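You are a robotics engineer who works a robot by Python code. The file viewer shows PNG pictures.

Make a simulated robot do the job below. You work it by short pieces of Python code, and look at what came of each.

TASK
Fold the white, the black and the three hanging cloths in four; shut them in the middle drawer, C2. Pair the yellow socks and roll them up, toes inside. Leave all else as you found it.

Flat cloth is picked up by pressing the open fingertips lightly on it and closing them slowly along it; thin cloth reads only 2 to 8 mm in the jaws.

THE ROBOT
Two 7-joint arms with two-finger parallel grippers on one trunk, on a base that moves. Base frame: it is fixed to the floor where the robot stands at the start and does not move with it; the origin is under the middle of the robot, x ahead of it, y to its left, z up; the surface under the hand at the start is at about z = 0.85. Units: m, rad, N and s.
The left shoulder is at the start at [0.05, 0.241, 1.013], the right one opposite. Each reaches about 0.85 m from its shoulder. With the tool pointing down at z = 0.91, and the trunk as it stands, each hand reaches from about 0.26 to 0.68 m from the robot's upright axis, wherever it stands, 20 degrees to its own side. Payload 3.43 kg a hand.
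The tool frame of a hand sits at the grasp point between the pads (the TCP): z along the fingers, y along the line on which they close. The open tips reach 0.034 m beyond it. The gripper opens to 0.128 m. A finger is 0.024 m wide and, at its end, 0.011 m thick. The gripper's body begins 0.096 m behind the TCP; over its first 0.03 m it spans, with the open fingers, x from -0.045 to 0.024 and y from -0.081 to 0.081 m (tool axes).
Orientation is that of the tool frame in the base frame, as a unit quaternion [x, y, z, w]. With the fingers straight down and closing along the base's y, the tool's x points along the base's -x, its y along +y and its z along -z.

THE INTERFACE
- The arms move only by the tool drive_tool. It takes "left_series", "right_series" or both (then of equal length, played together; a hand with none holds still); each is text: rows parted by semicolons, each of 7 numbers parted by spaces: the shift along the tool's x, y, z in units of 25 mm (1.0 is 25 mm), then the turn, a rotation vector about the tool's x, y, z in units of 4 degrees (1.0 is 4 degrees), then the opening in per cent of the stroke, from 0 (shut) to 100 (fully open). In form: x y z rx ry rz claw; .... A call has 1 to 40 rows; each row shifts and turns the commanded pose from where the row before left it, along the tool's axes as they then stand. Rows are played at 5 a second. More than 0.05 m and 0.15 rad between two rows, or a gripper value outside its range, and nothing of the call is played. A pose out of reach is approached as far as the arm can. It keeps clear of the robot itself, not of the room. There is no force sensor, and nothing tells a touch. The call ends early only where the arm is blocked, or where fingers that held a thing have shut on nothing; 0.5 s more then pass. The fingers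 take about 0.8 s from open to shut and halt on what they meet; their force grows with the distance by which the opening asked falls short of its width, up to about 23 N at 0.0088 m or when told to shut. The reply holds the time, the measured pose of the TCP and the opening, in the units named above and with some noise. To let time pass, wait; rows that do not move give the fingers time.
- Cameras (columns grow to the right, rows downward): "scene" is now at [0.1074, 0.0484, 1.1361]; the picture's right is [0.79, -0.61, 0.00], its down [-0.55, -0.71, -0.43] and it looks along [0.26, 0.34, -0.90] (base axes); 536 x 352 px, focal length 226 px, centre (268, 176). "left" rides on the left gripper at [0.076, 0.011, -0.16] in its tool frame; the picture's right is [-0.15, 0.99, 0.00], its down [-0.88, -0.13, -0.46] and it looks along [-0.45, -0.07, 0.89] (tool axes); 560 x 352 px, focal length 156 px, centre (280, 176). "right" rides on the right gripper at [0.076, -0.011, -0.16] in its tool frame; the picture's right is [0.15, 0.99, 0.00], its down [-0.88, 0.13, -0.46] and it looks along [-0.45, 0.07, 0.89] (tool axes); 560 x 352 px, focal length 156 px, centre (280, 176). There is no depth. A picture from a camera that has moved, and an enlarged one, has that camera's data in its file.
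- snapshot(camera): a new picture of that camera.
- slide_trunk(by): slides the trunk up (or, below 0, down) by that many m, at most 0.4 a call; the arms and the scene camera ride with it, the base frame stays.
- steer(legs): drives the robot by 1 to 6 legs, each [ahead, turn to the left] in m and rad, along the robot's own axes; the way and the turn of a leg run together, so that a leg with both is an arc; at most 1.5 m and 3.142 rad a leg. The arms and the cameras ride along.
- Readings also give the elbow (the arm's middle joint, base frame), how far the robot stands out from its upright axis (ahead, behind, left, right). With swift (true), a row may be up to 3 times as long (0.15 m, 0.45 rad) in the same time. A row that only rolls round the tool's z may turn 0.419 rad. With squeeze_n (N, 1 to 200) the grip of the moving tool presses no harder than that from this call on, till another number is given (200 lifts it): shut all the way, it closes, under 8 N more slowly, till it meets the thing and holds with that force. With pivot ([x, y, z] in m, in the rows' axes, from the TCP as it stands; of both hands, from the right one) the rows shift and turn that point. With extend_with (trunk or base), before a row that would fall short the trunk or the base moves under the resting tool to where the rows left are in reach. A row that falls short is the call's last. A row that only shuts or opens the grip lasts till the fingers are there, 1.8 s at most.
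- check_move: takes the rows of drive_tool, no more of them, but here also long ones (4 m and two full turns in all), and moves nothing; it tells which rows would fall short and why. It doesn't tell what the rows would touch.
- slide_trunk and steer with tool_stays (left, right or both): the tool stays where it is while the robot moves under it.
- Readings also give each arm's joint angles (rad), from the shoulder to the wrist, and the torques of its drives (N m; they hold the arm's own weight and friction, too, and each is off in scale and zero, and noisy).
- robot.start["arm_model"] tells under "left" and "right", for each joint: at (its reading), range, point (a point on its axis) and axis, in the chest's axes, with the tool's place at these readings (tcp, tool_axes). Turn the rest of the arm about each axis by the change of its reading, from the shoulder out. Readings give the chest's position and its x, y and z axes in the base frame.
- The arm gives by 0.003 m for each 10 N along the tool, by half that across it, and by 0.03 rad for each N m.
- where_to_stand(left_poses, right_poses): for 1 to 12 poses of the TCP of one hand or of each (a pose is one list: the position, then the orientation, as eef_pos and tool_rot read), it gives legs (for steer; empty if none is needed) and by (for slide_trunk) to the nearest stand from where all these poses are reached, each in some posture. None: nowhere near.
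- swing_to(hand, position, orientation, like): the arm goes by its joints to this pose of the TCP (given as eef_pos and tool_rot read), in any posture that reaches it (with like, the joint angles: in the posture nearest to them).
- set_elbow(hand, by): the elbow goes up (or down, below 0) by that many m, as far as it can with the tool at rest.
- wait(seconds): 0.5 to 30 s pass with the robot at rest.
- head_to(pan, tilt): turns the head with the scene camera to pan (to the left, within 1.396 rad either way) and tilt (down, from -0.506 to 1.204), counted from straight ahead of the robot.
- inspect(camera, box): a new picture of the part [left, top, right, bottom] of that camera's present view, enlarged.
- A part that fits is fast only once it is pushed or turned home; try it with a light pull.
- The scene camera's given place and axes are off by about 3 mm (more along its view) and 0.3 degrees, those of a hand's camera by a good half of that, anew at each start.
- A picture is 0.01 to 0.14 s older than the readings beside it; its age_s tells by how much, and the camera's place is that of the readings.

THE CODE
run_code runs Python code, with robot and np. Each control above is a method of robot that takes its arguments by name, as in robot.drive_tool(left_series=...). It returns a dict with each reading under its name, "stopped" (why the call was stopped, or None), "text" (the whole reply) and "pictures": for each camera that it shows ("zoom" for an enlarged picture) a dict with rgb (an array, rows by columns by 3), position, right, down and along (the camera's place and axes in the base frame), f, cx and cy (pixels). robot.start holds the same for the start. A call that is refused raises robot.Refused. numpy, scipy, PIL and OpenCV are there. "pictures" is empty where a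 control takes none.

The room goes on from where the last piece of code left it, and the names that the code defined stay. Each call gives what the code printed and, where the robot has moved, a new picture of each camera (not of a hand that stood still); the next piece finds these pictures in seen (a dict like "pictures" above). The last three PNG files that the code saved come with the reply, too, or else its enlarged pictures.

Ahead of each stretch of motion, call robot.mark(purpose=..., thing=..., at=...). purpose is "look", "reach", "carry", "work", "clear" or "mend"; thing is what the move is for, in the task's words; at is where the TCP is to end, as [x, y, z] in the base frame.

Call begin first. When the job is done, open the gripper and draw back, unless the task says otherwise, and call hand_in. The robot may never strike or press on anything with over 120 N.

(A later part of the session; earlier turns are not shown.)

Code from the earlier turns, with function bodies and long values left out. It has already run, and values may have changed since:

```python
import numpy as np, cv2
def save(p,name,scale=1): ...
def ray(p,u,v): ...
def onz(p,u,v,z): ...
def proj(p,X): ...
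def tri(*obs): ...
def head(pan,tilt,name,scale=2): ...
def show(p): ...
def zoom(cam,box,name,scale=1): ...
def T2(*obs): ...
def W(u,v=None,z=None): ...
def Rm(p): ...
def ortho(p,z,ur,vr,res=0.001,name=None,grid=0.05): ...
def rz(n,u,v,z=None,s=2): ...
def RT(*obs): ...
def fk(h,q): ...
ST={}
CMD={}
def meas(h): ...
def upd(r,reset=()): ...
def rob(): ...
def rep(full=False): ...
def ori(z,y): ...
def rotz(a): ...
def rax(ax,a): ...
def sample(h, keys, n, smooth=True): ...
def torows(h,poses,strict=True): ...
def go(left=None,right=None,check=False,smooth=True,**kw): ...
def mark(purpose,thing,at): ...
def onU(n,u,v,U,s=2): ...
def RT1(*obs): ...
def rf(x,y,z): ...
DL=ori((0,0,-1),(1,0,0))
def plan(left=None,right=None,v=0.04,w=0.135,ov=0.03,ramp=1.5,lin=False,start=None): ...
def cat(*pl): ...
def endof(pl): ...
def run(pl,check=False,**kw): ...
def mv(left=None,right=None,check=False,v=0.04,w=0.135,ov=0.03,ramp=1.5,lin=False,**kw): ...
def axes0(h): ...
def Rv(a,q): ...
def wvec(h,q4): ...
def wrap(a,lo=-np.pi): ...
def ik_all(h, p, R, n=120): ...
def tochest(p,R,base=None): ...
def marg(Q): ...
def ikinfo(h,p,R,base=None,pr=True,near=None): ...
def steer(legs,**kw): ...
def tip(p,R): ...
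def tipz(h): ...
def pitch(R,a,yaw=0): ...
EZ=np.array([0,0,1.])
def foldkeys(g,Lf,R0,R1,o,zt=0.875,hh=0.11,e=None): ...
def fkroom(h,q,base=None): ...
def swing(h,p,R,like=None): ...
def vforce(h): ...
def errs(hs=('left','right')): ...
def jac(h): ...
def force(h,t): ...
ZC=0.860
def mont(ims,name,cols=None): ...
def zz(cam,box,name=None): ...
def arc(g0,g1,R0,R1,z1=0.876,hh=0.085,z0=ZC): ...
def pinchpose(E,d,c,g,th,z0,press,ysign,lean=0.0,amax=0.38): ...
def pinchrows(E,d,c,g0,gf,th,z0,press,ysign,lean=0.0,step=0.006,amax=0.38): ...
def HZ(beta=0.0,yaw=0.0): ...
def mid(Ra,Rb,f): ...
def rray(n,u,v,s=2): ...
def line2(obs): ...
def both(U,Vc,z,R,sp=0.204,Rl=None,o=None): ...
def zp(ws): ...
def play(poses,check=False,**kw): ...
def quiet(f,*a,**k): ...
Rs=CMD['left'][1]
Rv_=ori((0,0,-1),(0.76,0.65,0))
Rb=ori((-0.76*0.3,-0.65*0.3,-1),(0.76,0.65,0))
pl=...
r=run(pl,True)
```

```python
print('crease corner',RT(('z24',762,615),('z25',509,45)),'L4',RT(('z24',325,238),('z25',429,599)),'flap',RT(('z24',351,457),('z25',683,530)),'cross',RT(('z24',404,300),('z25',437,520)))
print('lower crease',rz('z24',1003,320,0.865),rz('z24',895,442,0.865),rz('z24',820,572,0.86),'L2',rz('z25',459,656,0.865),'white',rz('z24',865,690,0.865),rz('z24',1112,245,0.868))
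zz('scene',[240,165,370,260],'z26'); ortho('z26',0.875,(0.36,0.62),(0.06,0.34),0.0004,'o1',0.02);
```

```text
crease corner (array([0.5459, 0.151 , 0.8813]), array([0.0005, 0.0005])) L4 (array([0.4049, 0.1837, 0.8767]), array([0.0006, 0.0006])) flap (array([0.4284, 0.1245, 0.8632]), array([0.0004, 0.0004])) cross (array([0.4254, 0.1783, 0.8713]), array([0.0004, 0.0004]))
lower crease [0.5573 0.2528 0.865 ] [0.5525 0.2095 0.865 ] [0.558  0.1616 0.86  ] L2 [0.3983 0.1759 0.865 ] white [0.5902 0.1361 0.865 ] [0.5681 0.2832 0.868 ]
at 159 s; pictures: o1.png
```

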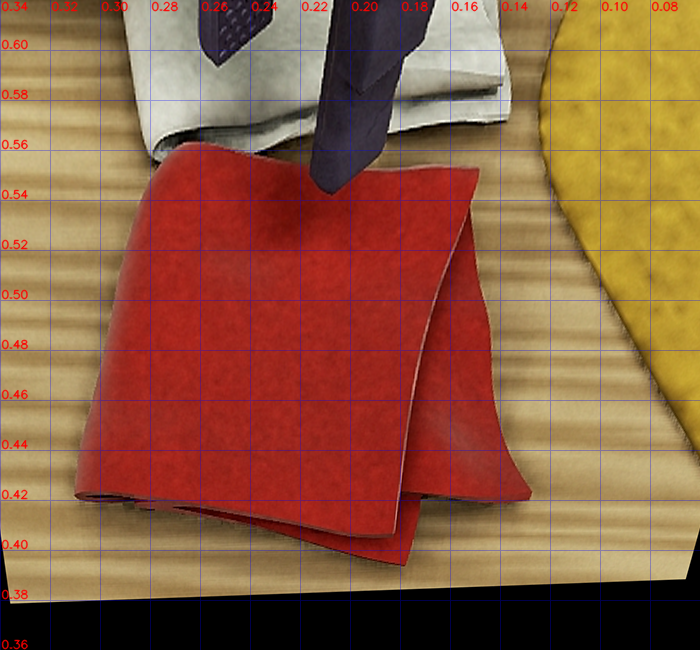

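```python
E=(0.547,0.177); dd=np.array([-1.0,0,0]); CC=0.034
p0,R0,g0=pinchpose(E,dd,CC,0.040,0.0,0.8725,0.0,-1)
mark('mend','red cloth',p0)
mv([(p0+EZ*0.04,R0,0.04),(p0,R0,0.04)],v=0.02,ramp=2); errs(['left'])
a=[zz('left',[200,100,360,200])]
run({'left':pinchrows(E,dd,CC,0.040,0.012,0.0,0.8725,0.0,-1)}); errs(['left'])
a+=[zz('left',[200,100,360,200])]
mv([(tip((0.525,0.195,0.915),R0),R0),(tip((0.53,0.235,0.955),R0),R0)],v=0.015); errs(['left'])
a+=[zz('left',[160,40,400,200]),zz('scene',[240,155,370,260],'z25')]; mont(a,'m1',2)
```

```text
left tip [0.5327 0.1759 0.8741] err [-0.5 -1.   1.6] rot [-0.002 -0.004  0.003] gap 0.0416 tau [10.77, -0.02, 4.99, -0.62, -0.06, -0.02, -0.07]
   left tip [0.5193 0.1751 0.876 ] err [-0.  -1.8  3.5] rot [-0.005 -0.011 -0.004] gap 0.0084 tau [8.81, 0.0, 3.84, 0.07, 0.44, -0.32, -0.02]
   left tip [0.5296 0.2345 0.9554] err [-0.5 -0.5  0.4] rot [-0.    -0.003  0.   ] gap 0.0068 tau [11.76, 1.11, 6.53, -0.67, -0.19, 0.15, -0.01]
at 170 s; pictures: scene, left, m1.png
```

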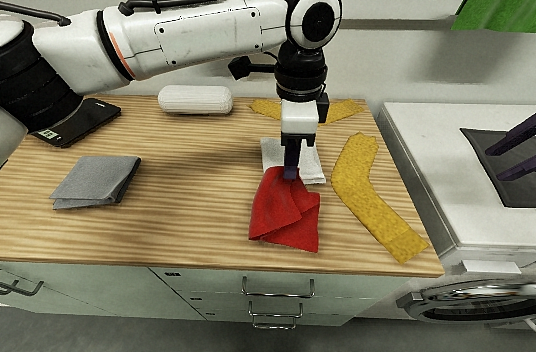

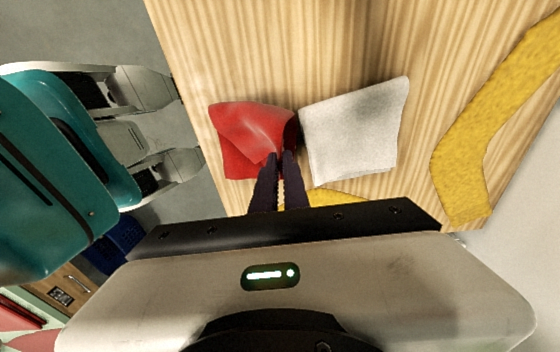

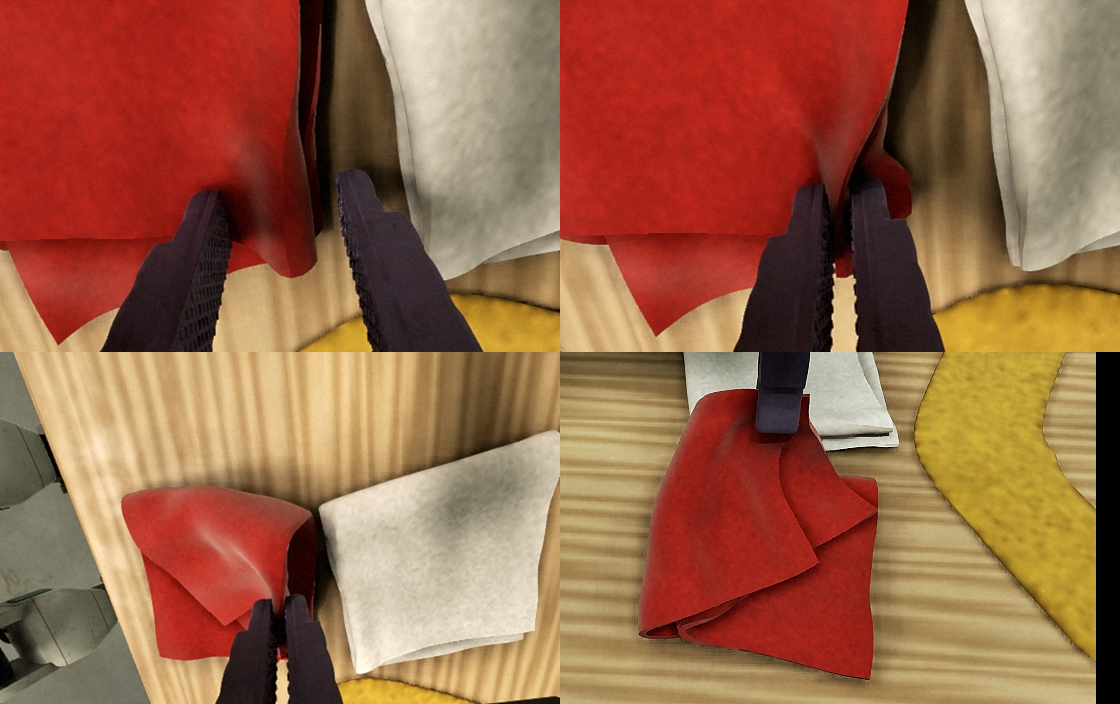

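```python
mark('mend','red cloth',(0.49,0.39,1.0))
mv([(tip((0.515,0.30,0.985),R0),R0),(tip((0.49,0.385,0.975),R0),R0)],v=0.025); errs(['left'])
mont([zz('left',[160,60,400,210],'z24'),zz('scene',[180,165,340,265],'z25')],'m1',2)
```

```text
left tip [0.4888 0.384  0.9749] err [-1.2 -1.  -0.1] rot [-0.002 -0.001  0.   ] gap 0.0068 tau [10.89, -0.63, 6.38, -1.0, 0.02, -0.13, -0.01]
at 172 s; pictures: scene, left, m1.png
```

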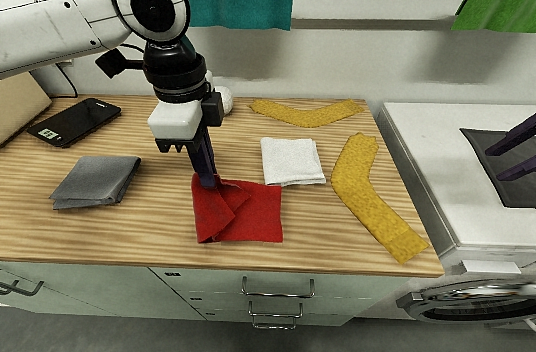

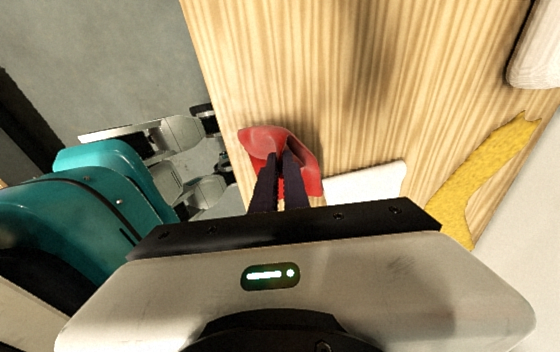

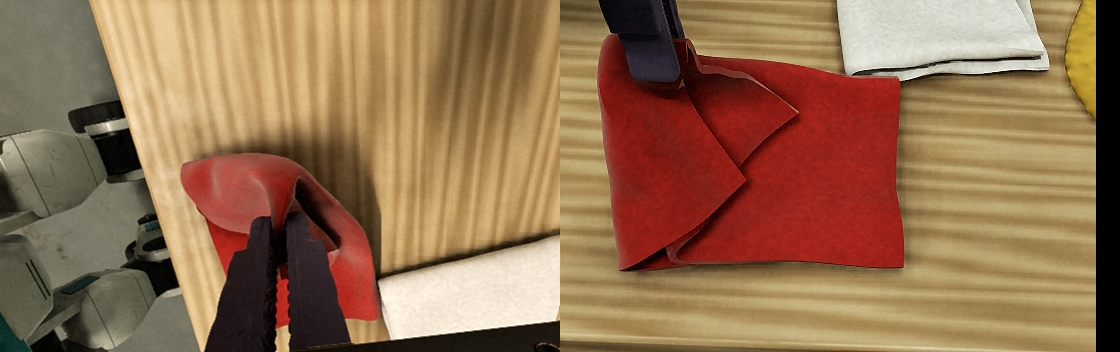

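```python
Ra=rotz(-1.2)@R0; Rb=rotz(-2.5)@R0
pl=plan([(tip((0.50,0.42,1.0),Ra),Ra),(tip((0.505,0.46,0.995),Rb),Rb)],v=0.02,w=0.14)
r=run(pl,True)
if 'every row' in r['text']:
    run(pl); errs(['left'])
    mont([zz('left',[160,60,400,210],'z24'),zz('scene',[140,150,320,265],'z25')],'m1',2)
```

```text
20 rows: every row is in reach
   left tip [0.5038 0.4595 0.9954] err [-1.3 -0.4  0.4] rot [-0.001 -0.004  0.004] gap 0.0068 tau [10.03, -0.26, 6.33, -0.93, 0.01, 0.02, -0.03]
at 176 s; pictures: scene, left, m1.png
```

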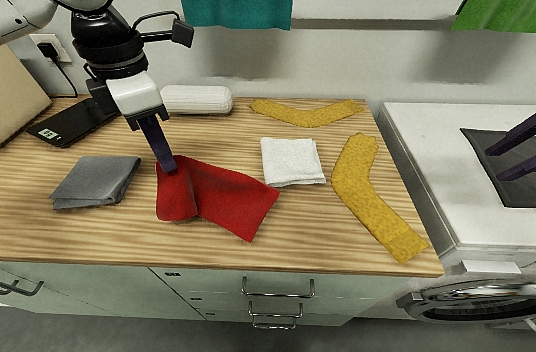

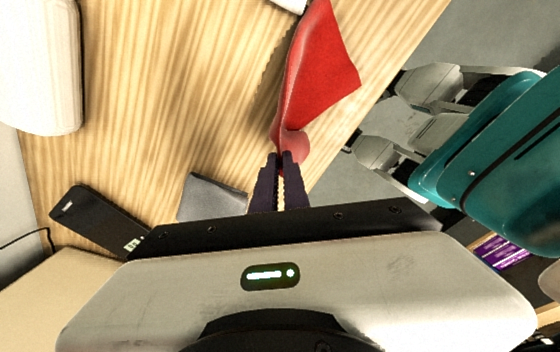

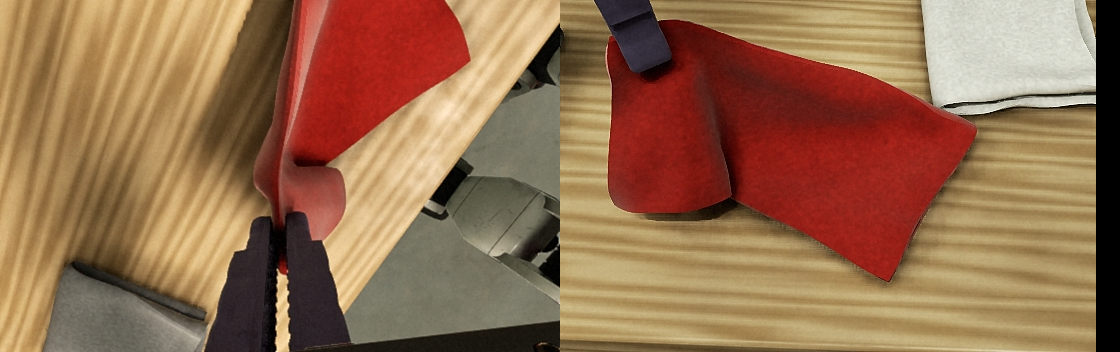

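```python
Rb2=rotz(-2.9)@R0; Rb2=rax((0,-1,0),-0.15)@Rb2
pl=plan([(tip((0.555,0.485,0.955),Rb2),mid(Rb,Rb2,0.7)),(tip((0.60,0.50,0.90),Rb2),Rb2),(tip((0.615,0.505,0.882),Rb2),Rb2)],v=0.015,w=0.1)
r=run(pl,True)
if 'every row' in r['text']:
    mark('mend','red cloth',pl['left'][-1][0]); run(pl); errs(['left'])
    mont([zz('left',[160,20,440,210],'z24'),zz('scene',[140,140,320,265],'z25')],'m1',2)
```

```text
13 rows: left hand would fall short: row 2, 3, 4, 5, 6, 7, 8, 9, 10, 11, 12, 13 (row 2: joint 6, 7 at its end (1 is at the shoulder); short by 0.014 m and 0.052 rad; another posture of the arm reaches the last pose; with extend_with the robot looks for a place from which the rows are in reach)
at 177 s; pictures: scene
```

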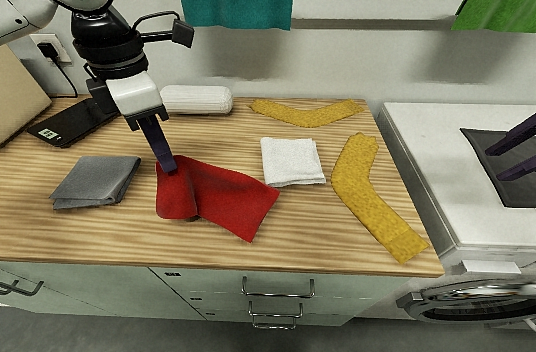

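```python
print(ST['left_joint angles'])
for yw in(-2.3,-2.15,-2.0):
    Rb2=rax((0,-1,0),-0.1)@rotz(yw)@R0
    pl=plan([(tip((0.555,0.485,0.955),Rb2),mid(Rb,Rb2,0.7)),(tip((0.60,0.50,0.90),Rb2),Rb2),(tip((0.615,0.505,0.882),Rb2),Rb2)],v=0.015,w=0.1)
    r=run(pl,True)
    if 'every row' in r['text']:
        mark('mend','red cloth',pl['left'][-1][0]); run(pl); errs(['left'])
        mont([zz('left',[160,20,440,210],'z24'),zz('scene',[140,140,320,265],'z25')],'m1',2); break
```

```text
[1.702, 0.74, -1.381, 1.82, 1.733, -1.812, -2.995]
13 rows: left hand would fall short: row 3, 4, 5, 6, 7, 8, 9, 10, 11, 12 (row 3: joint 6, 7 at its end (1 is at the shoulder); short by 0.008 m and 0.017 rad; another posture of the arm reaches the last pose; with extend_with the robot looks for a place from which the rows are in reach)
13 rows: left hand would fall short: row 9, 10, 11, 12, 13 (row 9: joint 7 at its end (1 is at the shoulder); short by 0.007 m and 0.0 rad; another posture of the arm reaches the last pose; with extend_with the robot looks for a place from which the rows are in reach)
13 rows: every row is in reach
   left tip [0.6138 0.5042 0.8828] err [-1.3 -0.6  0.8] rot [-0.005 -0.002  0.004] gap 0.0068 tau [12.78, 0.59, 5.84, 0.26, -0.18, 0.15, 0.03]
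at 180 s; pictures: scene, left, m1.png
```

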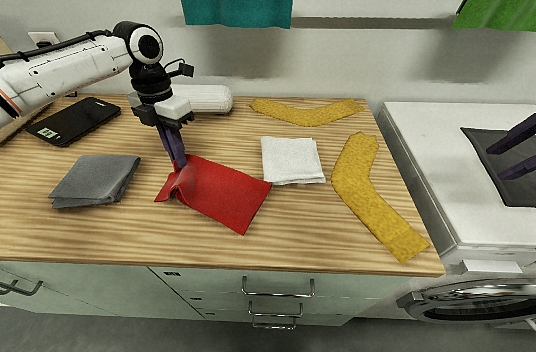

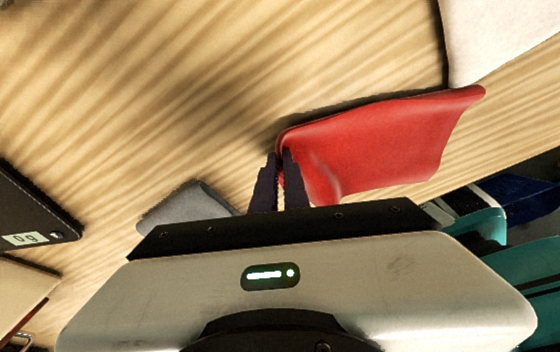

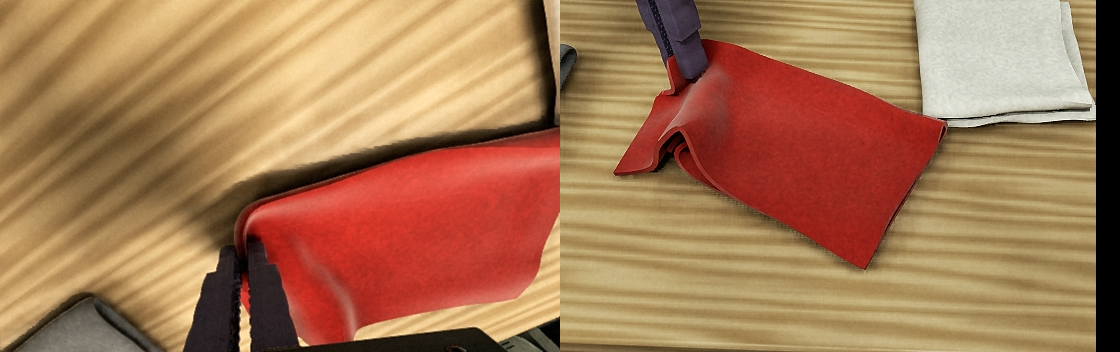

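```python
Rc=CMD['left'][1]
mv([(tip((0.616,0.507,0.886),Rc),Rc,0.035)],v=0.01,ov=0.012,ramp=0)
Rn=rotz(-0.4)@DL
mv([(tip((0.612,0.515,0.93),Rc),mid(Rc,Rn,0.1),0.04),(tip((0.55,0.58,0.98),Rn),Rn,0.046)],v=0.03); errs(['left'])
zoom('scene',[135,140,300,250],'z25',2)
ortho('z25',0.866,(0.38,0.72),(0.22,0.62),0.0005,'o1',0.02);
```

```text
left tip [0.5485 0.5796 0.9801] err [-1.6 -0.3  0.1] rot [-0.003 -0.003  0.004] gap 0.0468 tau [9.95, -1.4, 6.29, -0.89, -0.05, -0.06, -0.07]
at 184 s; pictures: scene, left, z25.png, o1.png
```

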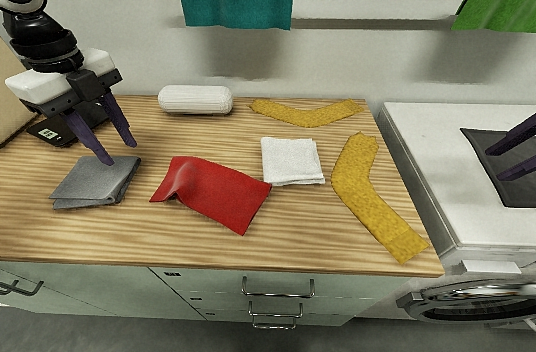

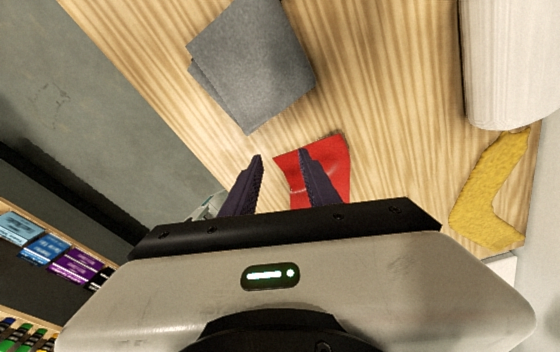

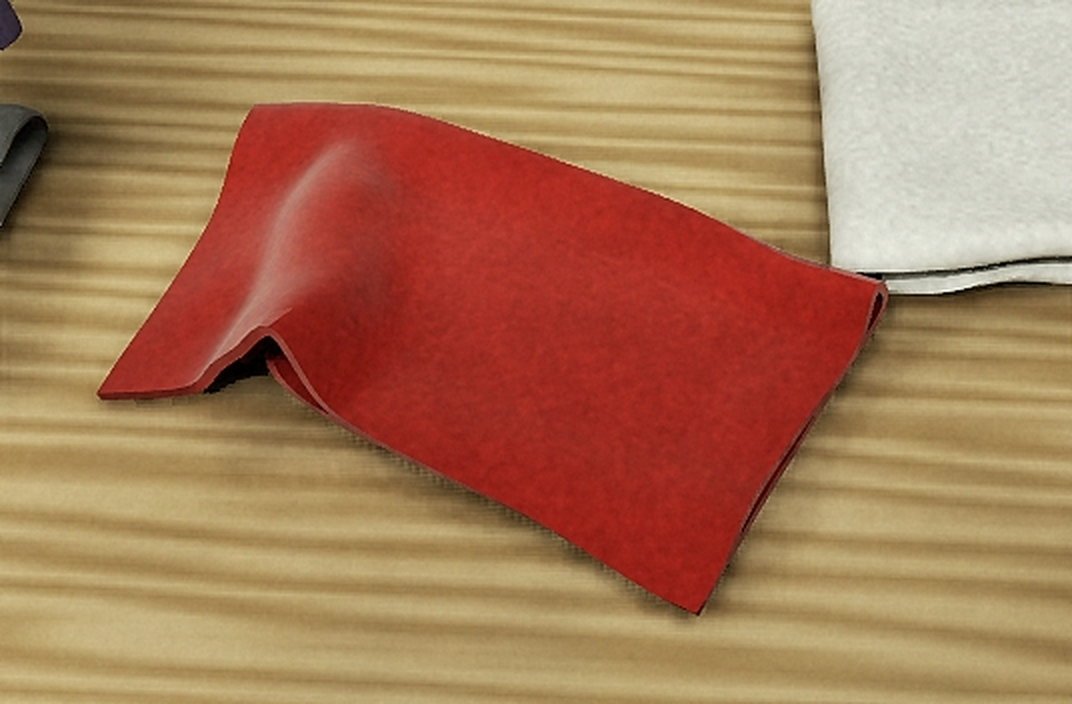

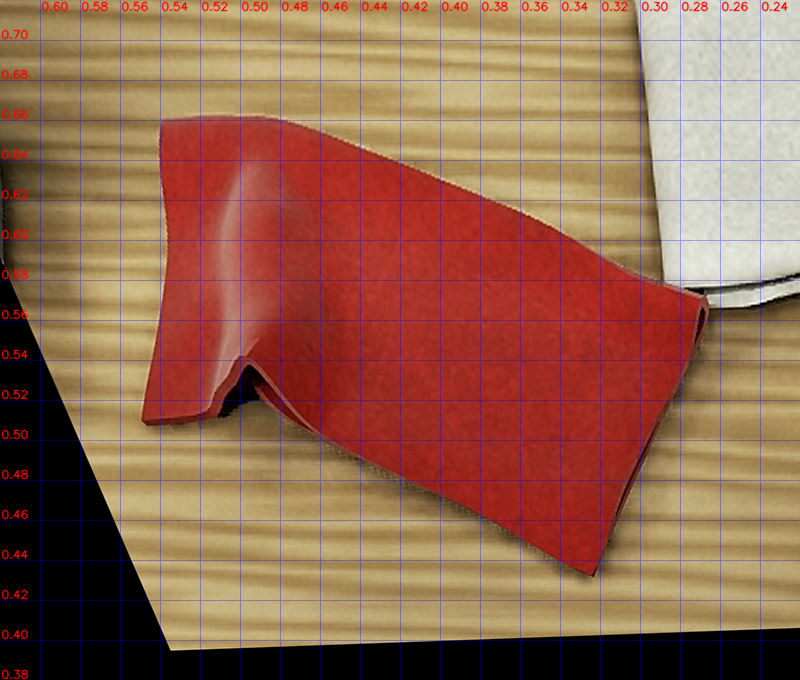

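```python
E=(0.4985,0.298); dd=np.array([0.377,0.926,0]); CC=0.043
p0,R0,g0=pinchpose(E,dd,CC,0.053,0.0065,ZC,0.0012,1); Rc=CMD['left'][1]
pl=plan([((0.52,0.42,0.985),mid(Rc,R0,0.6),0.053),(p0+EZ*0.04,R0,0.053),(p0+EZ*0.008,R0,0.053)],v=0.035)
r=run(pl,True)
if 'every row' in r['text']:
    mark('mend','red cloth',p0); run(pl); errs(['left']); a=[zz('left',[200,90,380,210])]
    run({'left':plan([(p0,R0)],v=0.004,ramp=0)['left']+pinchrows(E,dd,CC,0.053,0.012,0.0065,ZC,0.0012,1)}); errs(['left'])
    a+=[zz('left',[200,90,380,210])]; mont(a,'m1')
```

```text
14 rows: every row is in reach
   left tip [0.5041 0.3117 0.8705] err [-0.7 -1.6 -0.1] rot [-0.004 -0.001  0.003] gap 0.054 tau [11.48, 0.64, 6.59, -0.03, -0.17, -0.07, -0.07]
   left tip [0.5121 0.3306 0.8653] err [-0.4 -1.8  1.7] rot [-0.003  0.     0.003] gap 0.0122 tau [10.45, 0.74, 5.16, -0.62, -0.39, -0.39, -0.05]
at 190 s; pictures: scene, left, m1.png
```

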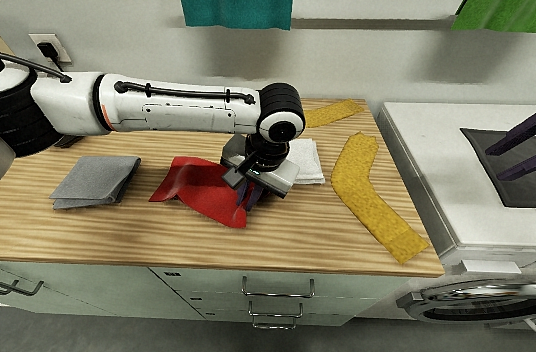

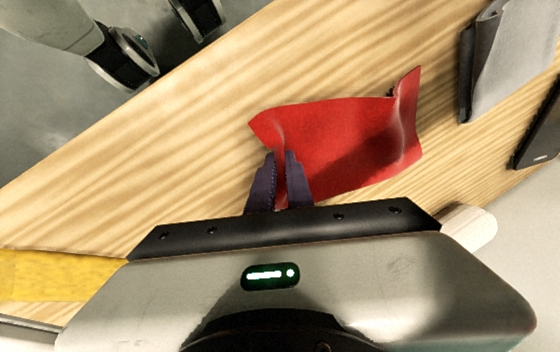

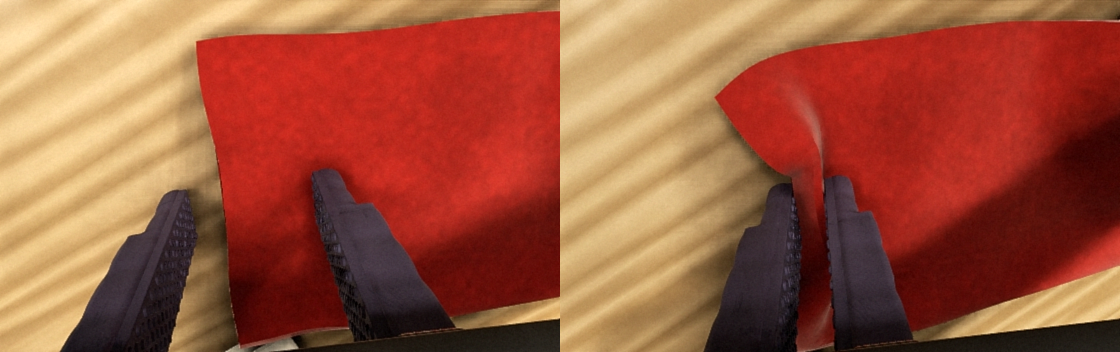

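```python
Rs=CMD['left'][1]; Rh=ori((0.0,-0.45,-1),(0,1,0))
pl=plan([(tip((0.515,0.345,0.93),Rs),mid(Rs,Rh,0.25)),(tip((0.505,0.33,1.04),Rh),mid(Rs,Rh,0.7)),(tip((0.485,0.24,1.115),Rh),Rh),(tip((0.48,0.165,1.115),Rh),Rh)],v=0.025,ramp=2)
r=run(pl,True)
if 'every row' in r['text']:
    mark('mend','red cloth',pl['left'][-1][0]); run(pl); errs(['left'])
    zoom('scene',[250,60,450,260],'z25',2); mont([zz('left',[180,60,380,200],'z24')],'m1')
```

```text
18 rows: every row is in reach
   left tip [0.4799 0.164  1.1156] err [-0.2 -0.9  0.6] rot [-0.004 -0.001  0.001] gap 0.0124 tau [10.3, 1.89, 6.46, -1.56, -0.04, 0.85, -0.01]
at 195 s; pictures: scene, left, z25.png, m1.png
```

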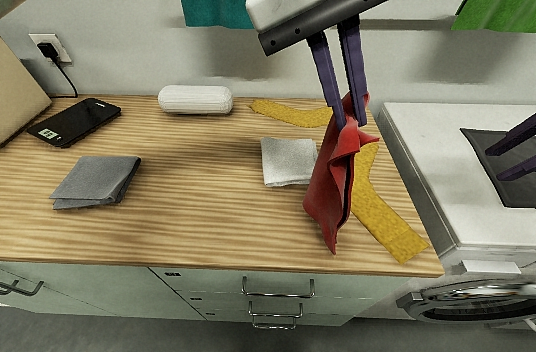

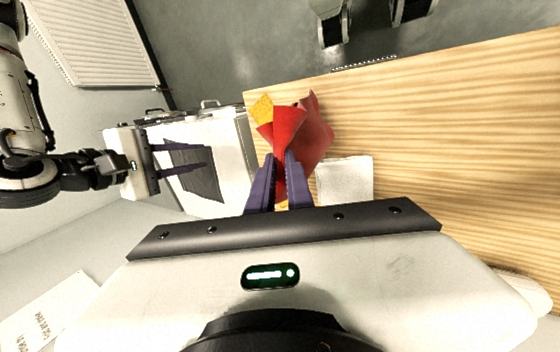

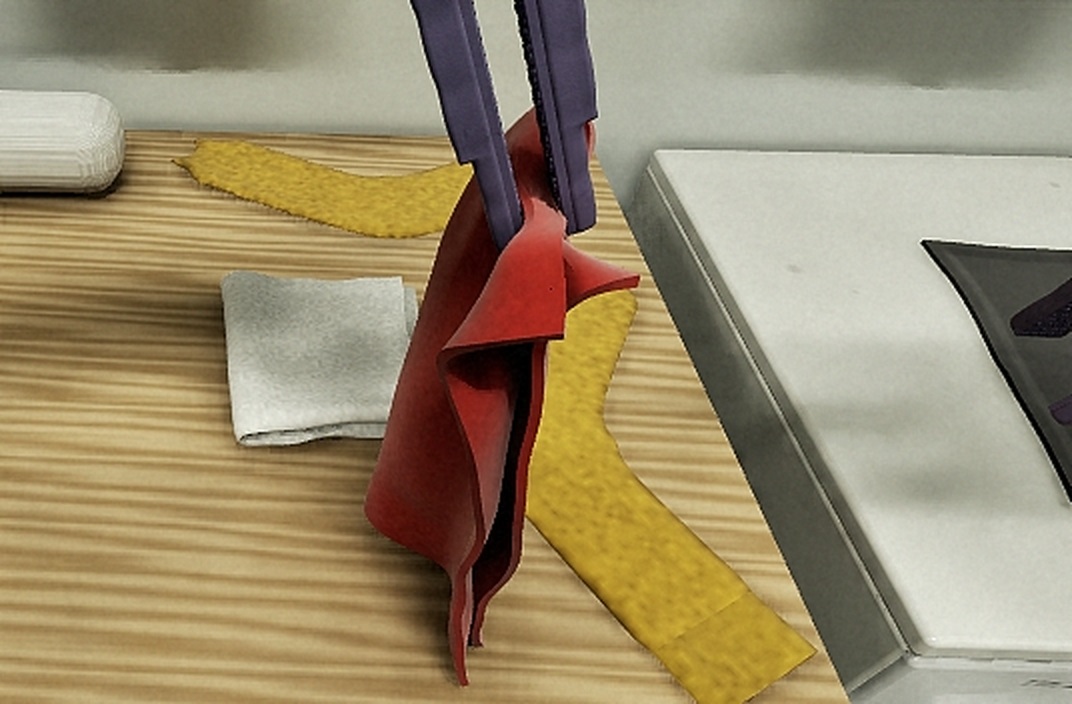

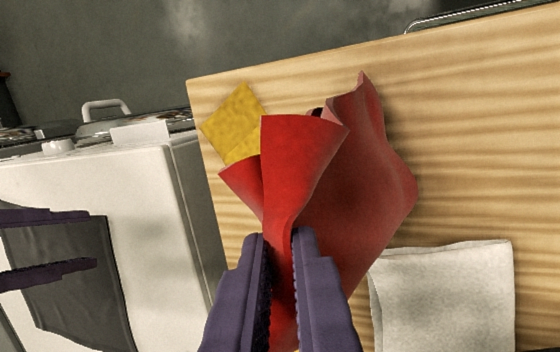

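```python
Rh2=ori((0.0,-0.15,-1),(0,1,0)); Rh3=ori((0.0,0.0,-1),(0,1,0))
pl=plan([(tip((0.482,0.145,1.108),Rh),Rh),(tip((0.484,0.17,1.075),Rh),mid(Rh,Rh2,0.4)),(tip((0.486,0.235,1.01),Rh2),Rh2),(tip((0.486,0.30,0.958),Rh3),Rh3)],v=0.018,ramp=2)
r=run(pl,True)
if 'every row' in r['text']:
    mark('work','red cloth',pl['left'][-1][0]); run(pl); errs(['left'])
    mont([zz('left',[150,60,390,210],'z24'),zz('scene',[220,165,370,260],'z25')],'m1')
    ortho('z25',0.866,(0.38,0.62),(0.08,0.38),0.0005,'o1',0.02);
```

```text
15 rows: every row is in reach
   left tip [0.4855 0.2991 0.9583] err [-0.6 -1.   0.3] rot [ 0.002 -0.002  0.   ] gap 0.012 tau [10.56, 0.77, 6.59, -1.23, 0.05, -0.02, -0.06]
at 200 s; pictures: scene, left, m1.png, o1.png
```

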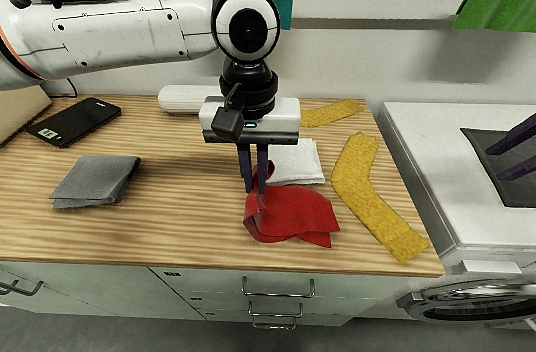

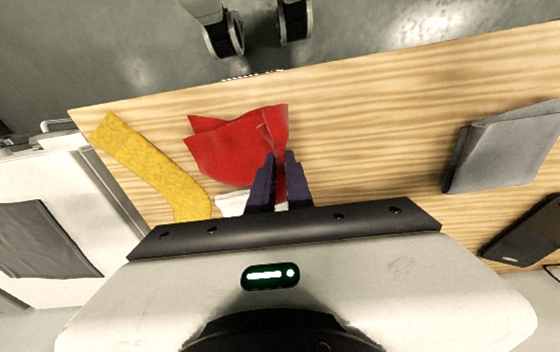

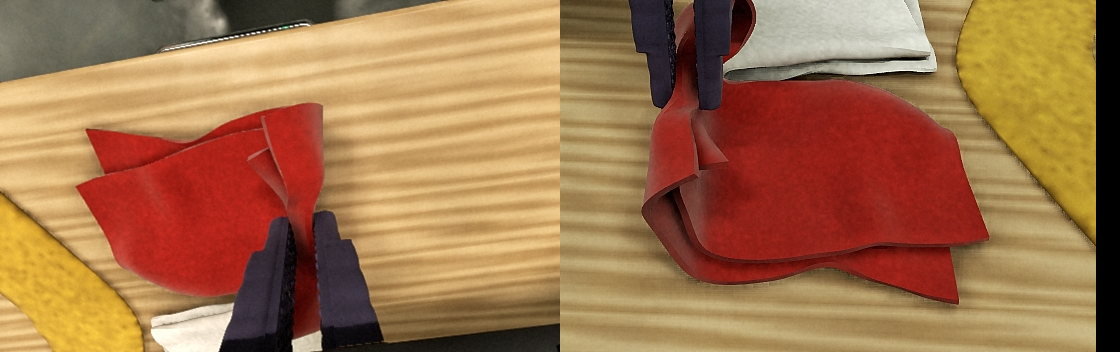

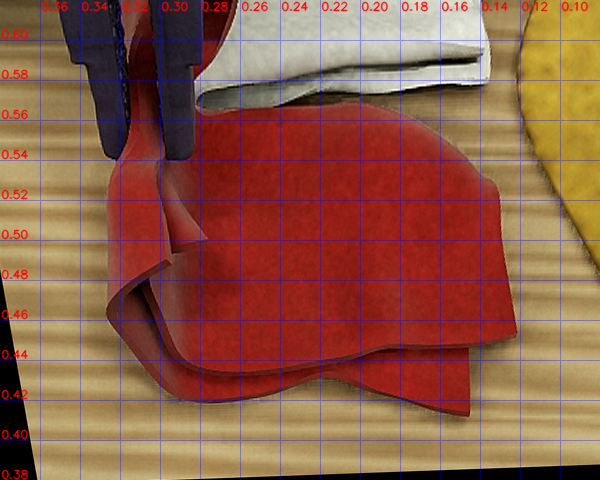

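```python
Rh4=ori((0.0,-0.25,-1),(0,1,0))
mark('mend','red cloth',(0.486,0.43,0.99))
mv([(tip((0.488,0.43,0.962),Rh4),Rh4)],v=0.02,ramp=2); errs(['left'])
mont([zz('left',[130,60,370,210],'z24'),zz('scene',[190,165,350,260],'z25')],'m1')
ortho('z25',0.866,(0.38,0.62),(0.12,0.48),0.0005,'o1',0.02);
```

```text
left tip [0.4871 0.4286 0.9623] err [-1.  -1.3  0.3] rot [-0.003 -0.002  0.001] gap 0.012 tau [9.03, -0.45, 6.7, -1.21, 0.31, 0.46, -0.07]
at 202 s; pictures: scene, left, m1.png, o1.png
```

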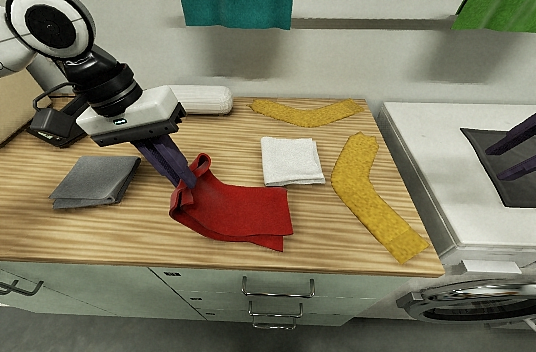

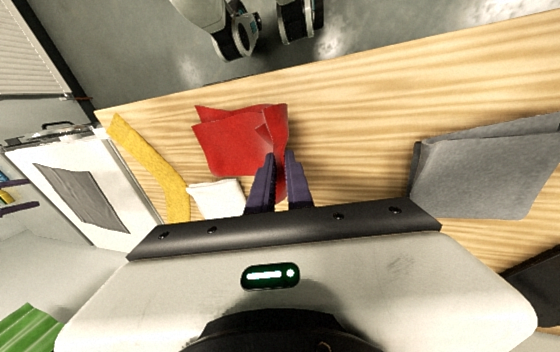

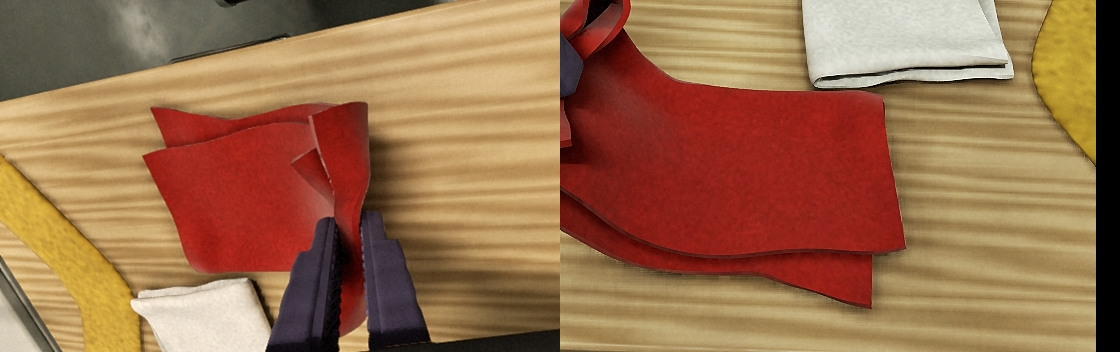

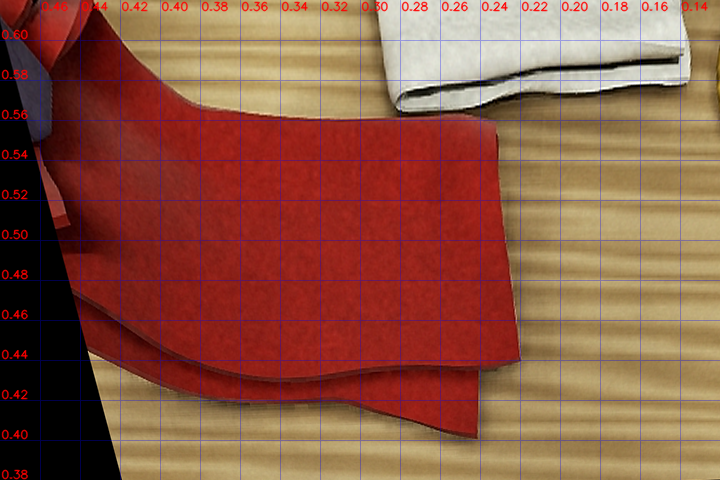

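```python
Rc=CMD['right'][1]; RD=DL.copy()
pl=plan(None,[(tip((0.47,0.10,0.96),RD),mid(Rc,RD,0.7),0.01),(tip((0.454,0.222,0.90),RD),RD,0.0),(tip((0.454,0.223,0.874),RD),RD,0.0)],v=0.035,ramp=2)
r=run(pl,True)
if 'every row' in r['text']:
    mark('mend','red cloth',pl['right'][-1][0]); run(pl); errs(['right'])
    a=[zz('right',[200,90,380,200],'z26')]
    mont(a+[zz('scene',[230,190,330,260],'z25')],'m1')
    ortho('z26',0.864,(0.38,0.56),(0.18,0.34),0.0003,'o1',0.02);
```

```text
14 rows: every row is in reach
   right tip [0.454  0.2234 0.8738] err [-0.1  0.5 -0.2] rot [-0.003 -0.002 -0.001] gap 0.0 tau [13.57, -1.62, 10.68, 1.17, -0.01, 0.19, -0.17]
at 205 s; pictures: scene, right, m1.png, o1.png
```

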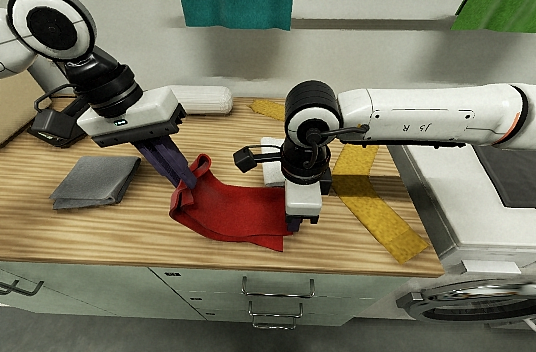

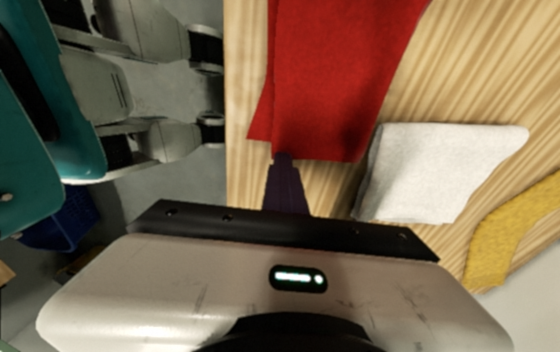

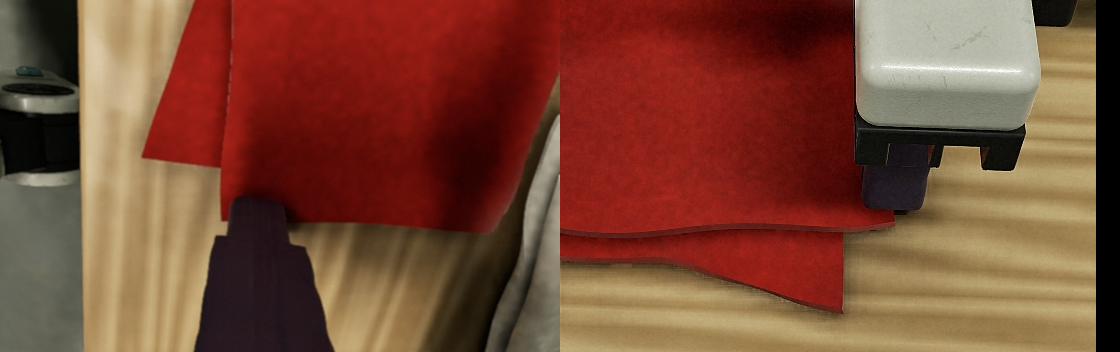

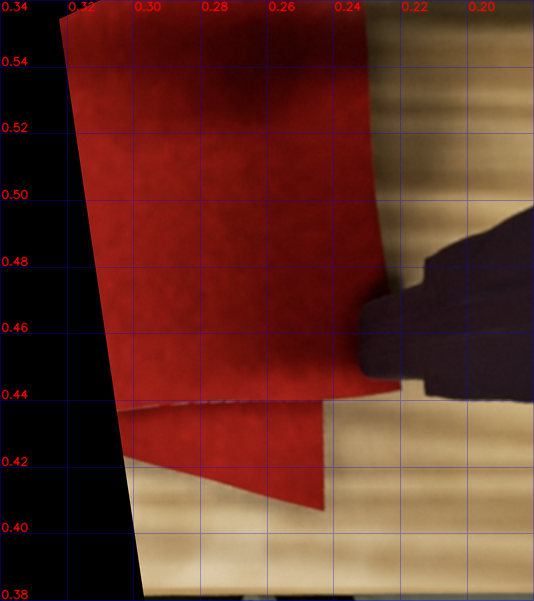

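```python
mv(None,[(tip((0.454,0.2245,0.8615),RD),RD)],v=0.006,ramp=0); errs(['right'])
mv(None,[(tip((0.422,0.227,0.8615),RD),RD)],v=0.006,ramp=0); errs(['right'])
mv(None,[(tip((0.422,0.222,0.885),RD),RD)],v=0.012,ramp=0)
mont([zz('right',[200,90,380,200],'z26'),zz('scene',[190,165,350,260],'z25')],'m1')
ortho('z25',0.866,(0.38,0.62),(0.12,0.48),0.0005,'o1',0.02);
```

```text
right tip [0.4543 0.2246 0.8643] err [0.1 0.1 2.8] rot [-0.001 -0.006 -0.001] gap 0.0 tau [10.77, -0.97, 7.42, 1.47, -0.23, -0.19, -0.17]
   right tip [0.4236 0.2272 0.8635] err [1.3 0.2 2. ] rot [-0.    -0.01  -0.001] gap 0.0 tau [10.5, -2.35, 7.43, 2.2, 0.41, 0.23, -0.11]
at 209 s; pictures: scene, right, m1.png, o1.png
```

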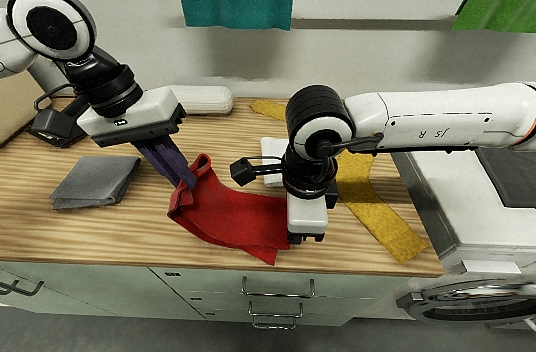

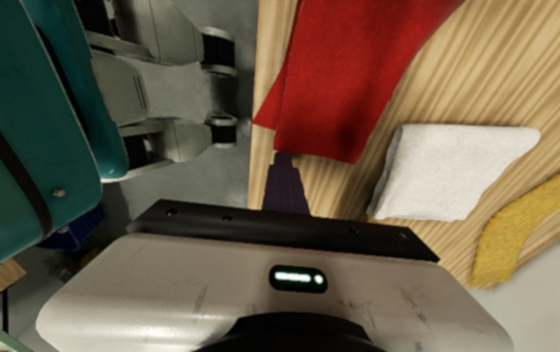

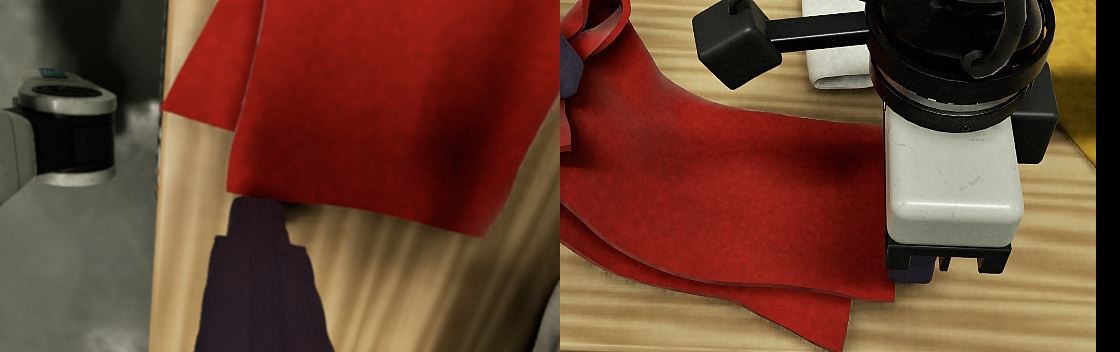

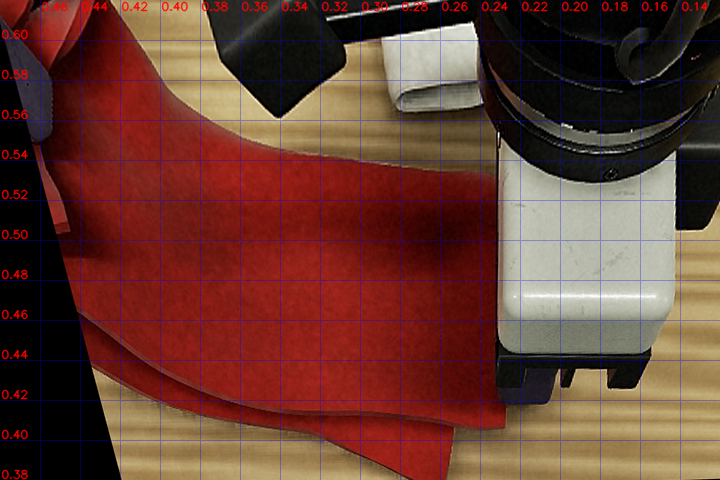

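```python
Rh5=ori((0.0,-0.3,-1),(0,1,0))
mv([(tip((0.49,0.455,0.925),Rh5),Rh5),(tip((0.492,0.478,0.888),Rh5),Rh5)],[(tip((0.416,0.226,0.885),RD),RD,0.02),(tip((0.412,0.228,0.885),RD),RD,0.04)],v=0.015); errs()
zz('right',[220,80,380,190],'z26');zz('scene',[170,165,330,270],'z25')
a=ortho('z26',0.865,(0.35,0.56),(0.18,0.36),0.0004,None,0.02); b=ortho('z25',0.866,(0.35,0.56),(0.2,0.52),0.0004,None,0.02); mont([a,b],'m1')
```

```text
left tip [0.4912 0.4769 0.888 ] err [-0.8 -1.  -0.1] rot [-0.003  0.    -0.001] gap 0.012 tau [8.81, 0.86, 6.56, 0.09, 0.3, 0.33, -0.03]
   right tip [0.4121 0.2283 0.885 ] err [0.  0.4 0. ] rot [-0.002 -0.004 -0.004] gap 0.0408 tau [12.68, -1.67, 9.93, 0.89, 0.01, 0.16, -0.16]
at 211 s; pictures: scene, right, left, m1.png
```

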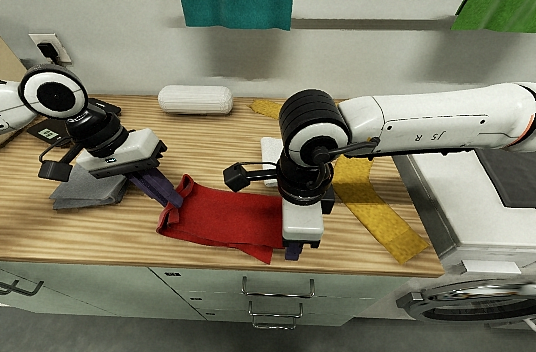

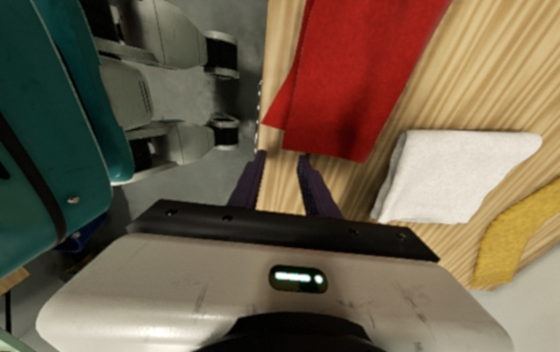

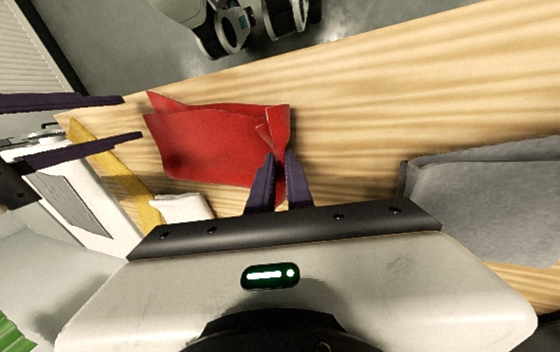

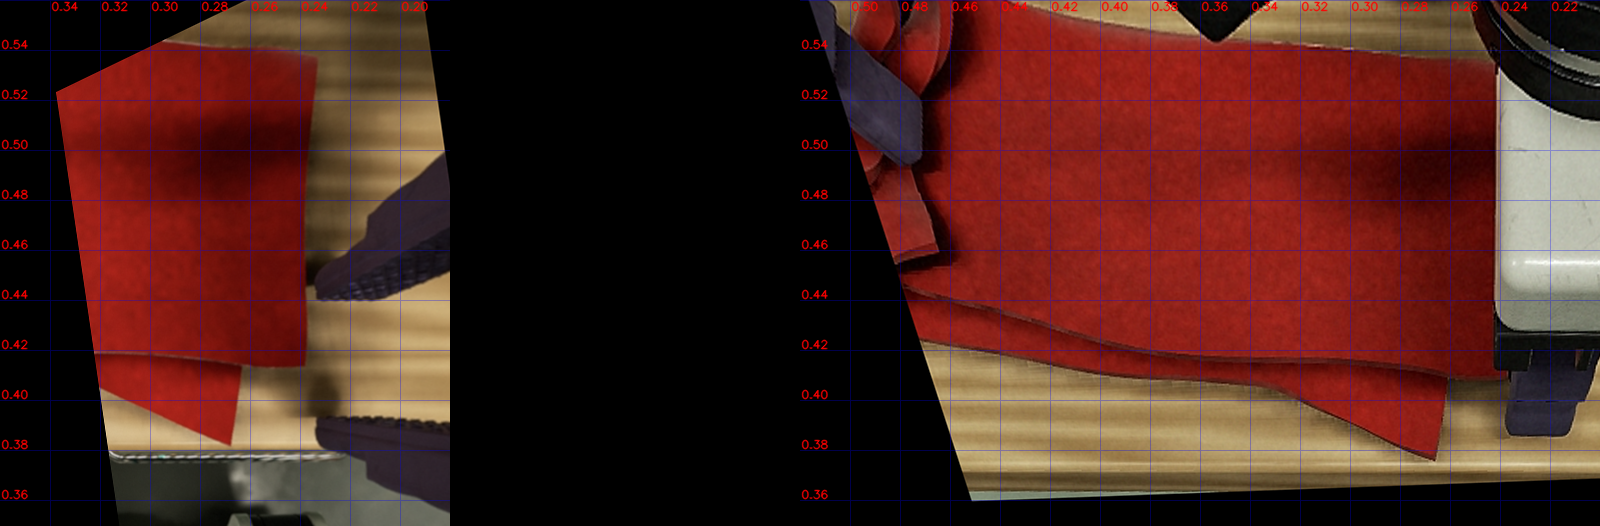

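```python
E=(0.413,0.241); dd=np.array([1.0,0,0]); CC=0.032
p0,R0,g0=pinchpose(E,dd,CC,0.041,0.003,ZC,0.0003,1)
run({'right':plan(None,[(p0+EZ*0.012,R0,0.041),(p0,R0)],v=0.008,ramp=1)['right']+pinchrows(E,dd,CC,0.041,0.006,0.003,ZC,0.0003,1,amax=0.12)}); errs(['right'])
Rs=CMD['right'][1]
mv(None,[(tip((0.455,0.248,0.905),Rs),Rs),(tip((0.48,0.258,0.94),Rs),Rs)],v=0.015); errs(['right'])
mont([zz('right',[200,60,400,190],'z26'),zz('scene',[170,165,330,270],'z25'),zz('left',[120,70,320,200])],'m1',2)
```

```text
right tip [0.4411 0.2421 0.8642] err [-1.1  1.   2.8] rot [ 0.002 -0.005  0.005] gap 0.004 tau [11.19, 0.12, 6.64, 0.33, -0.51, 0.35, -0.21]
   right tip [0.48   0.258  0.9406] err [-0.1  0.   0.5] rot [-0.002 -0.003  0.004] gap 0.004 tau [14.14, -0.83, 10.9, 0.1, -0.11, 0.34, -0.16]
at 216 s; pictures: scene, right, m1.png
```

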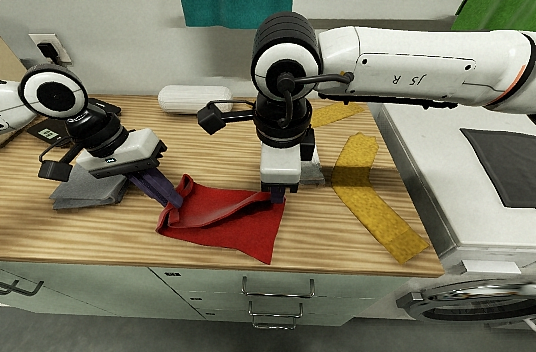

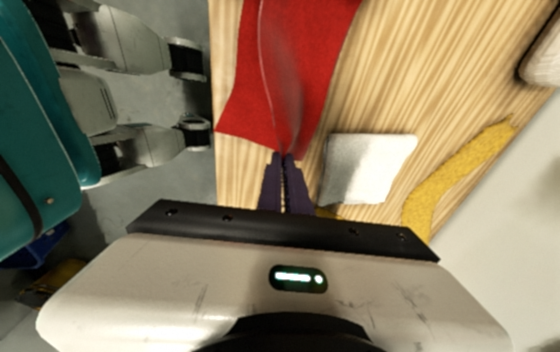

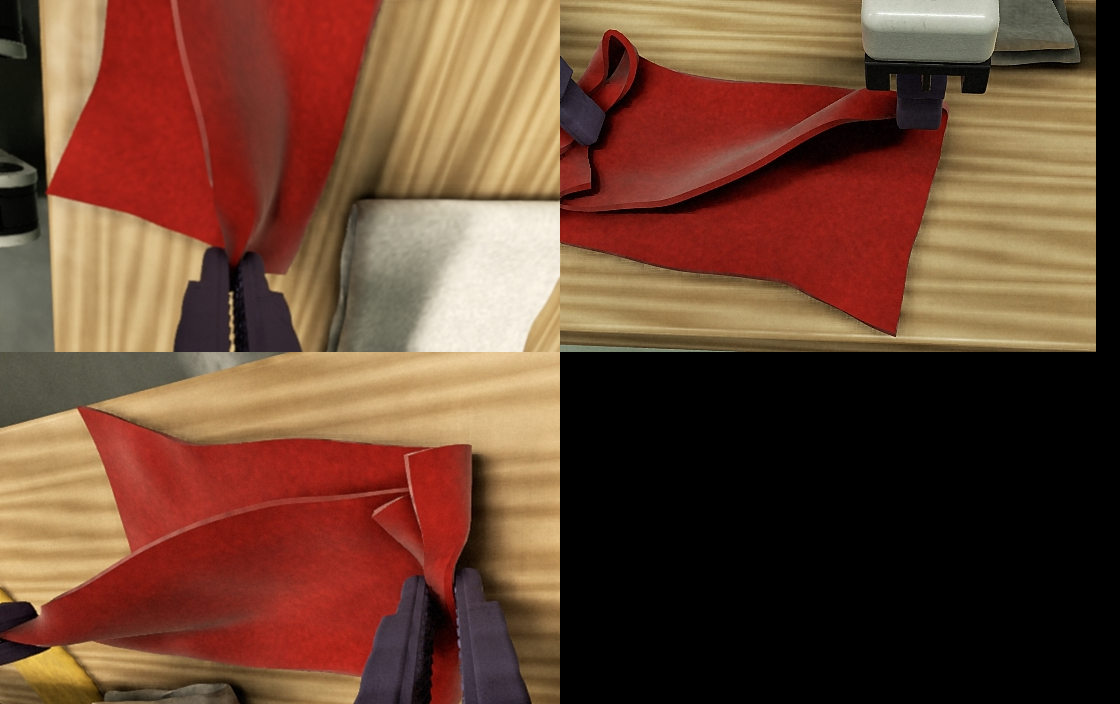

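```python
mv(None,[(tip((0.478,0.262,0.958),Rs),Rs),(tip((0.44,0.264,0.92),Rs),Rs),(tip((0.42,0.264,0.878),Rs),Rs)],v=0.012); errs(['right'])
mont([zz('right',[200,60,400,190],'z26'),zz('left',[120,70,320,200])],'m1',2)
```

```text
right tip [0.4205 0.2641 0.8777] err [ 0.4  0.2 -0.4] rot [-0.002 -0.003  0.004] gap 0.004 tau [12.24, -0.32, 10.02, 1.16, -0.16, 0.22, -0.1]
at 219 s; pictures: scene, right, m1.png
```

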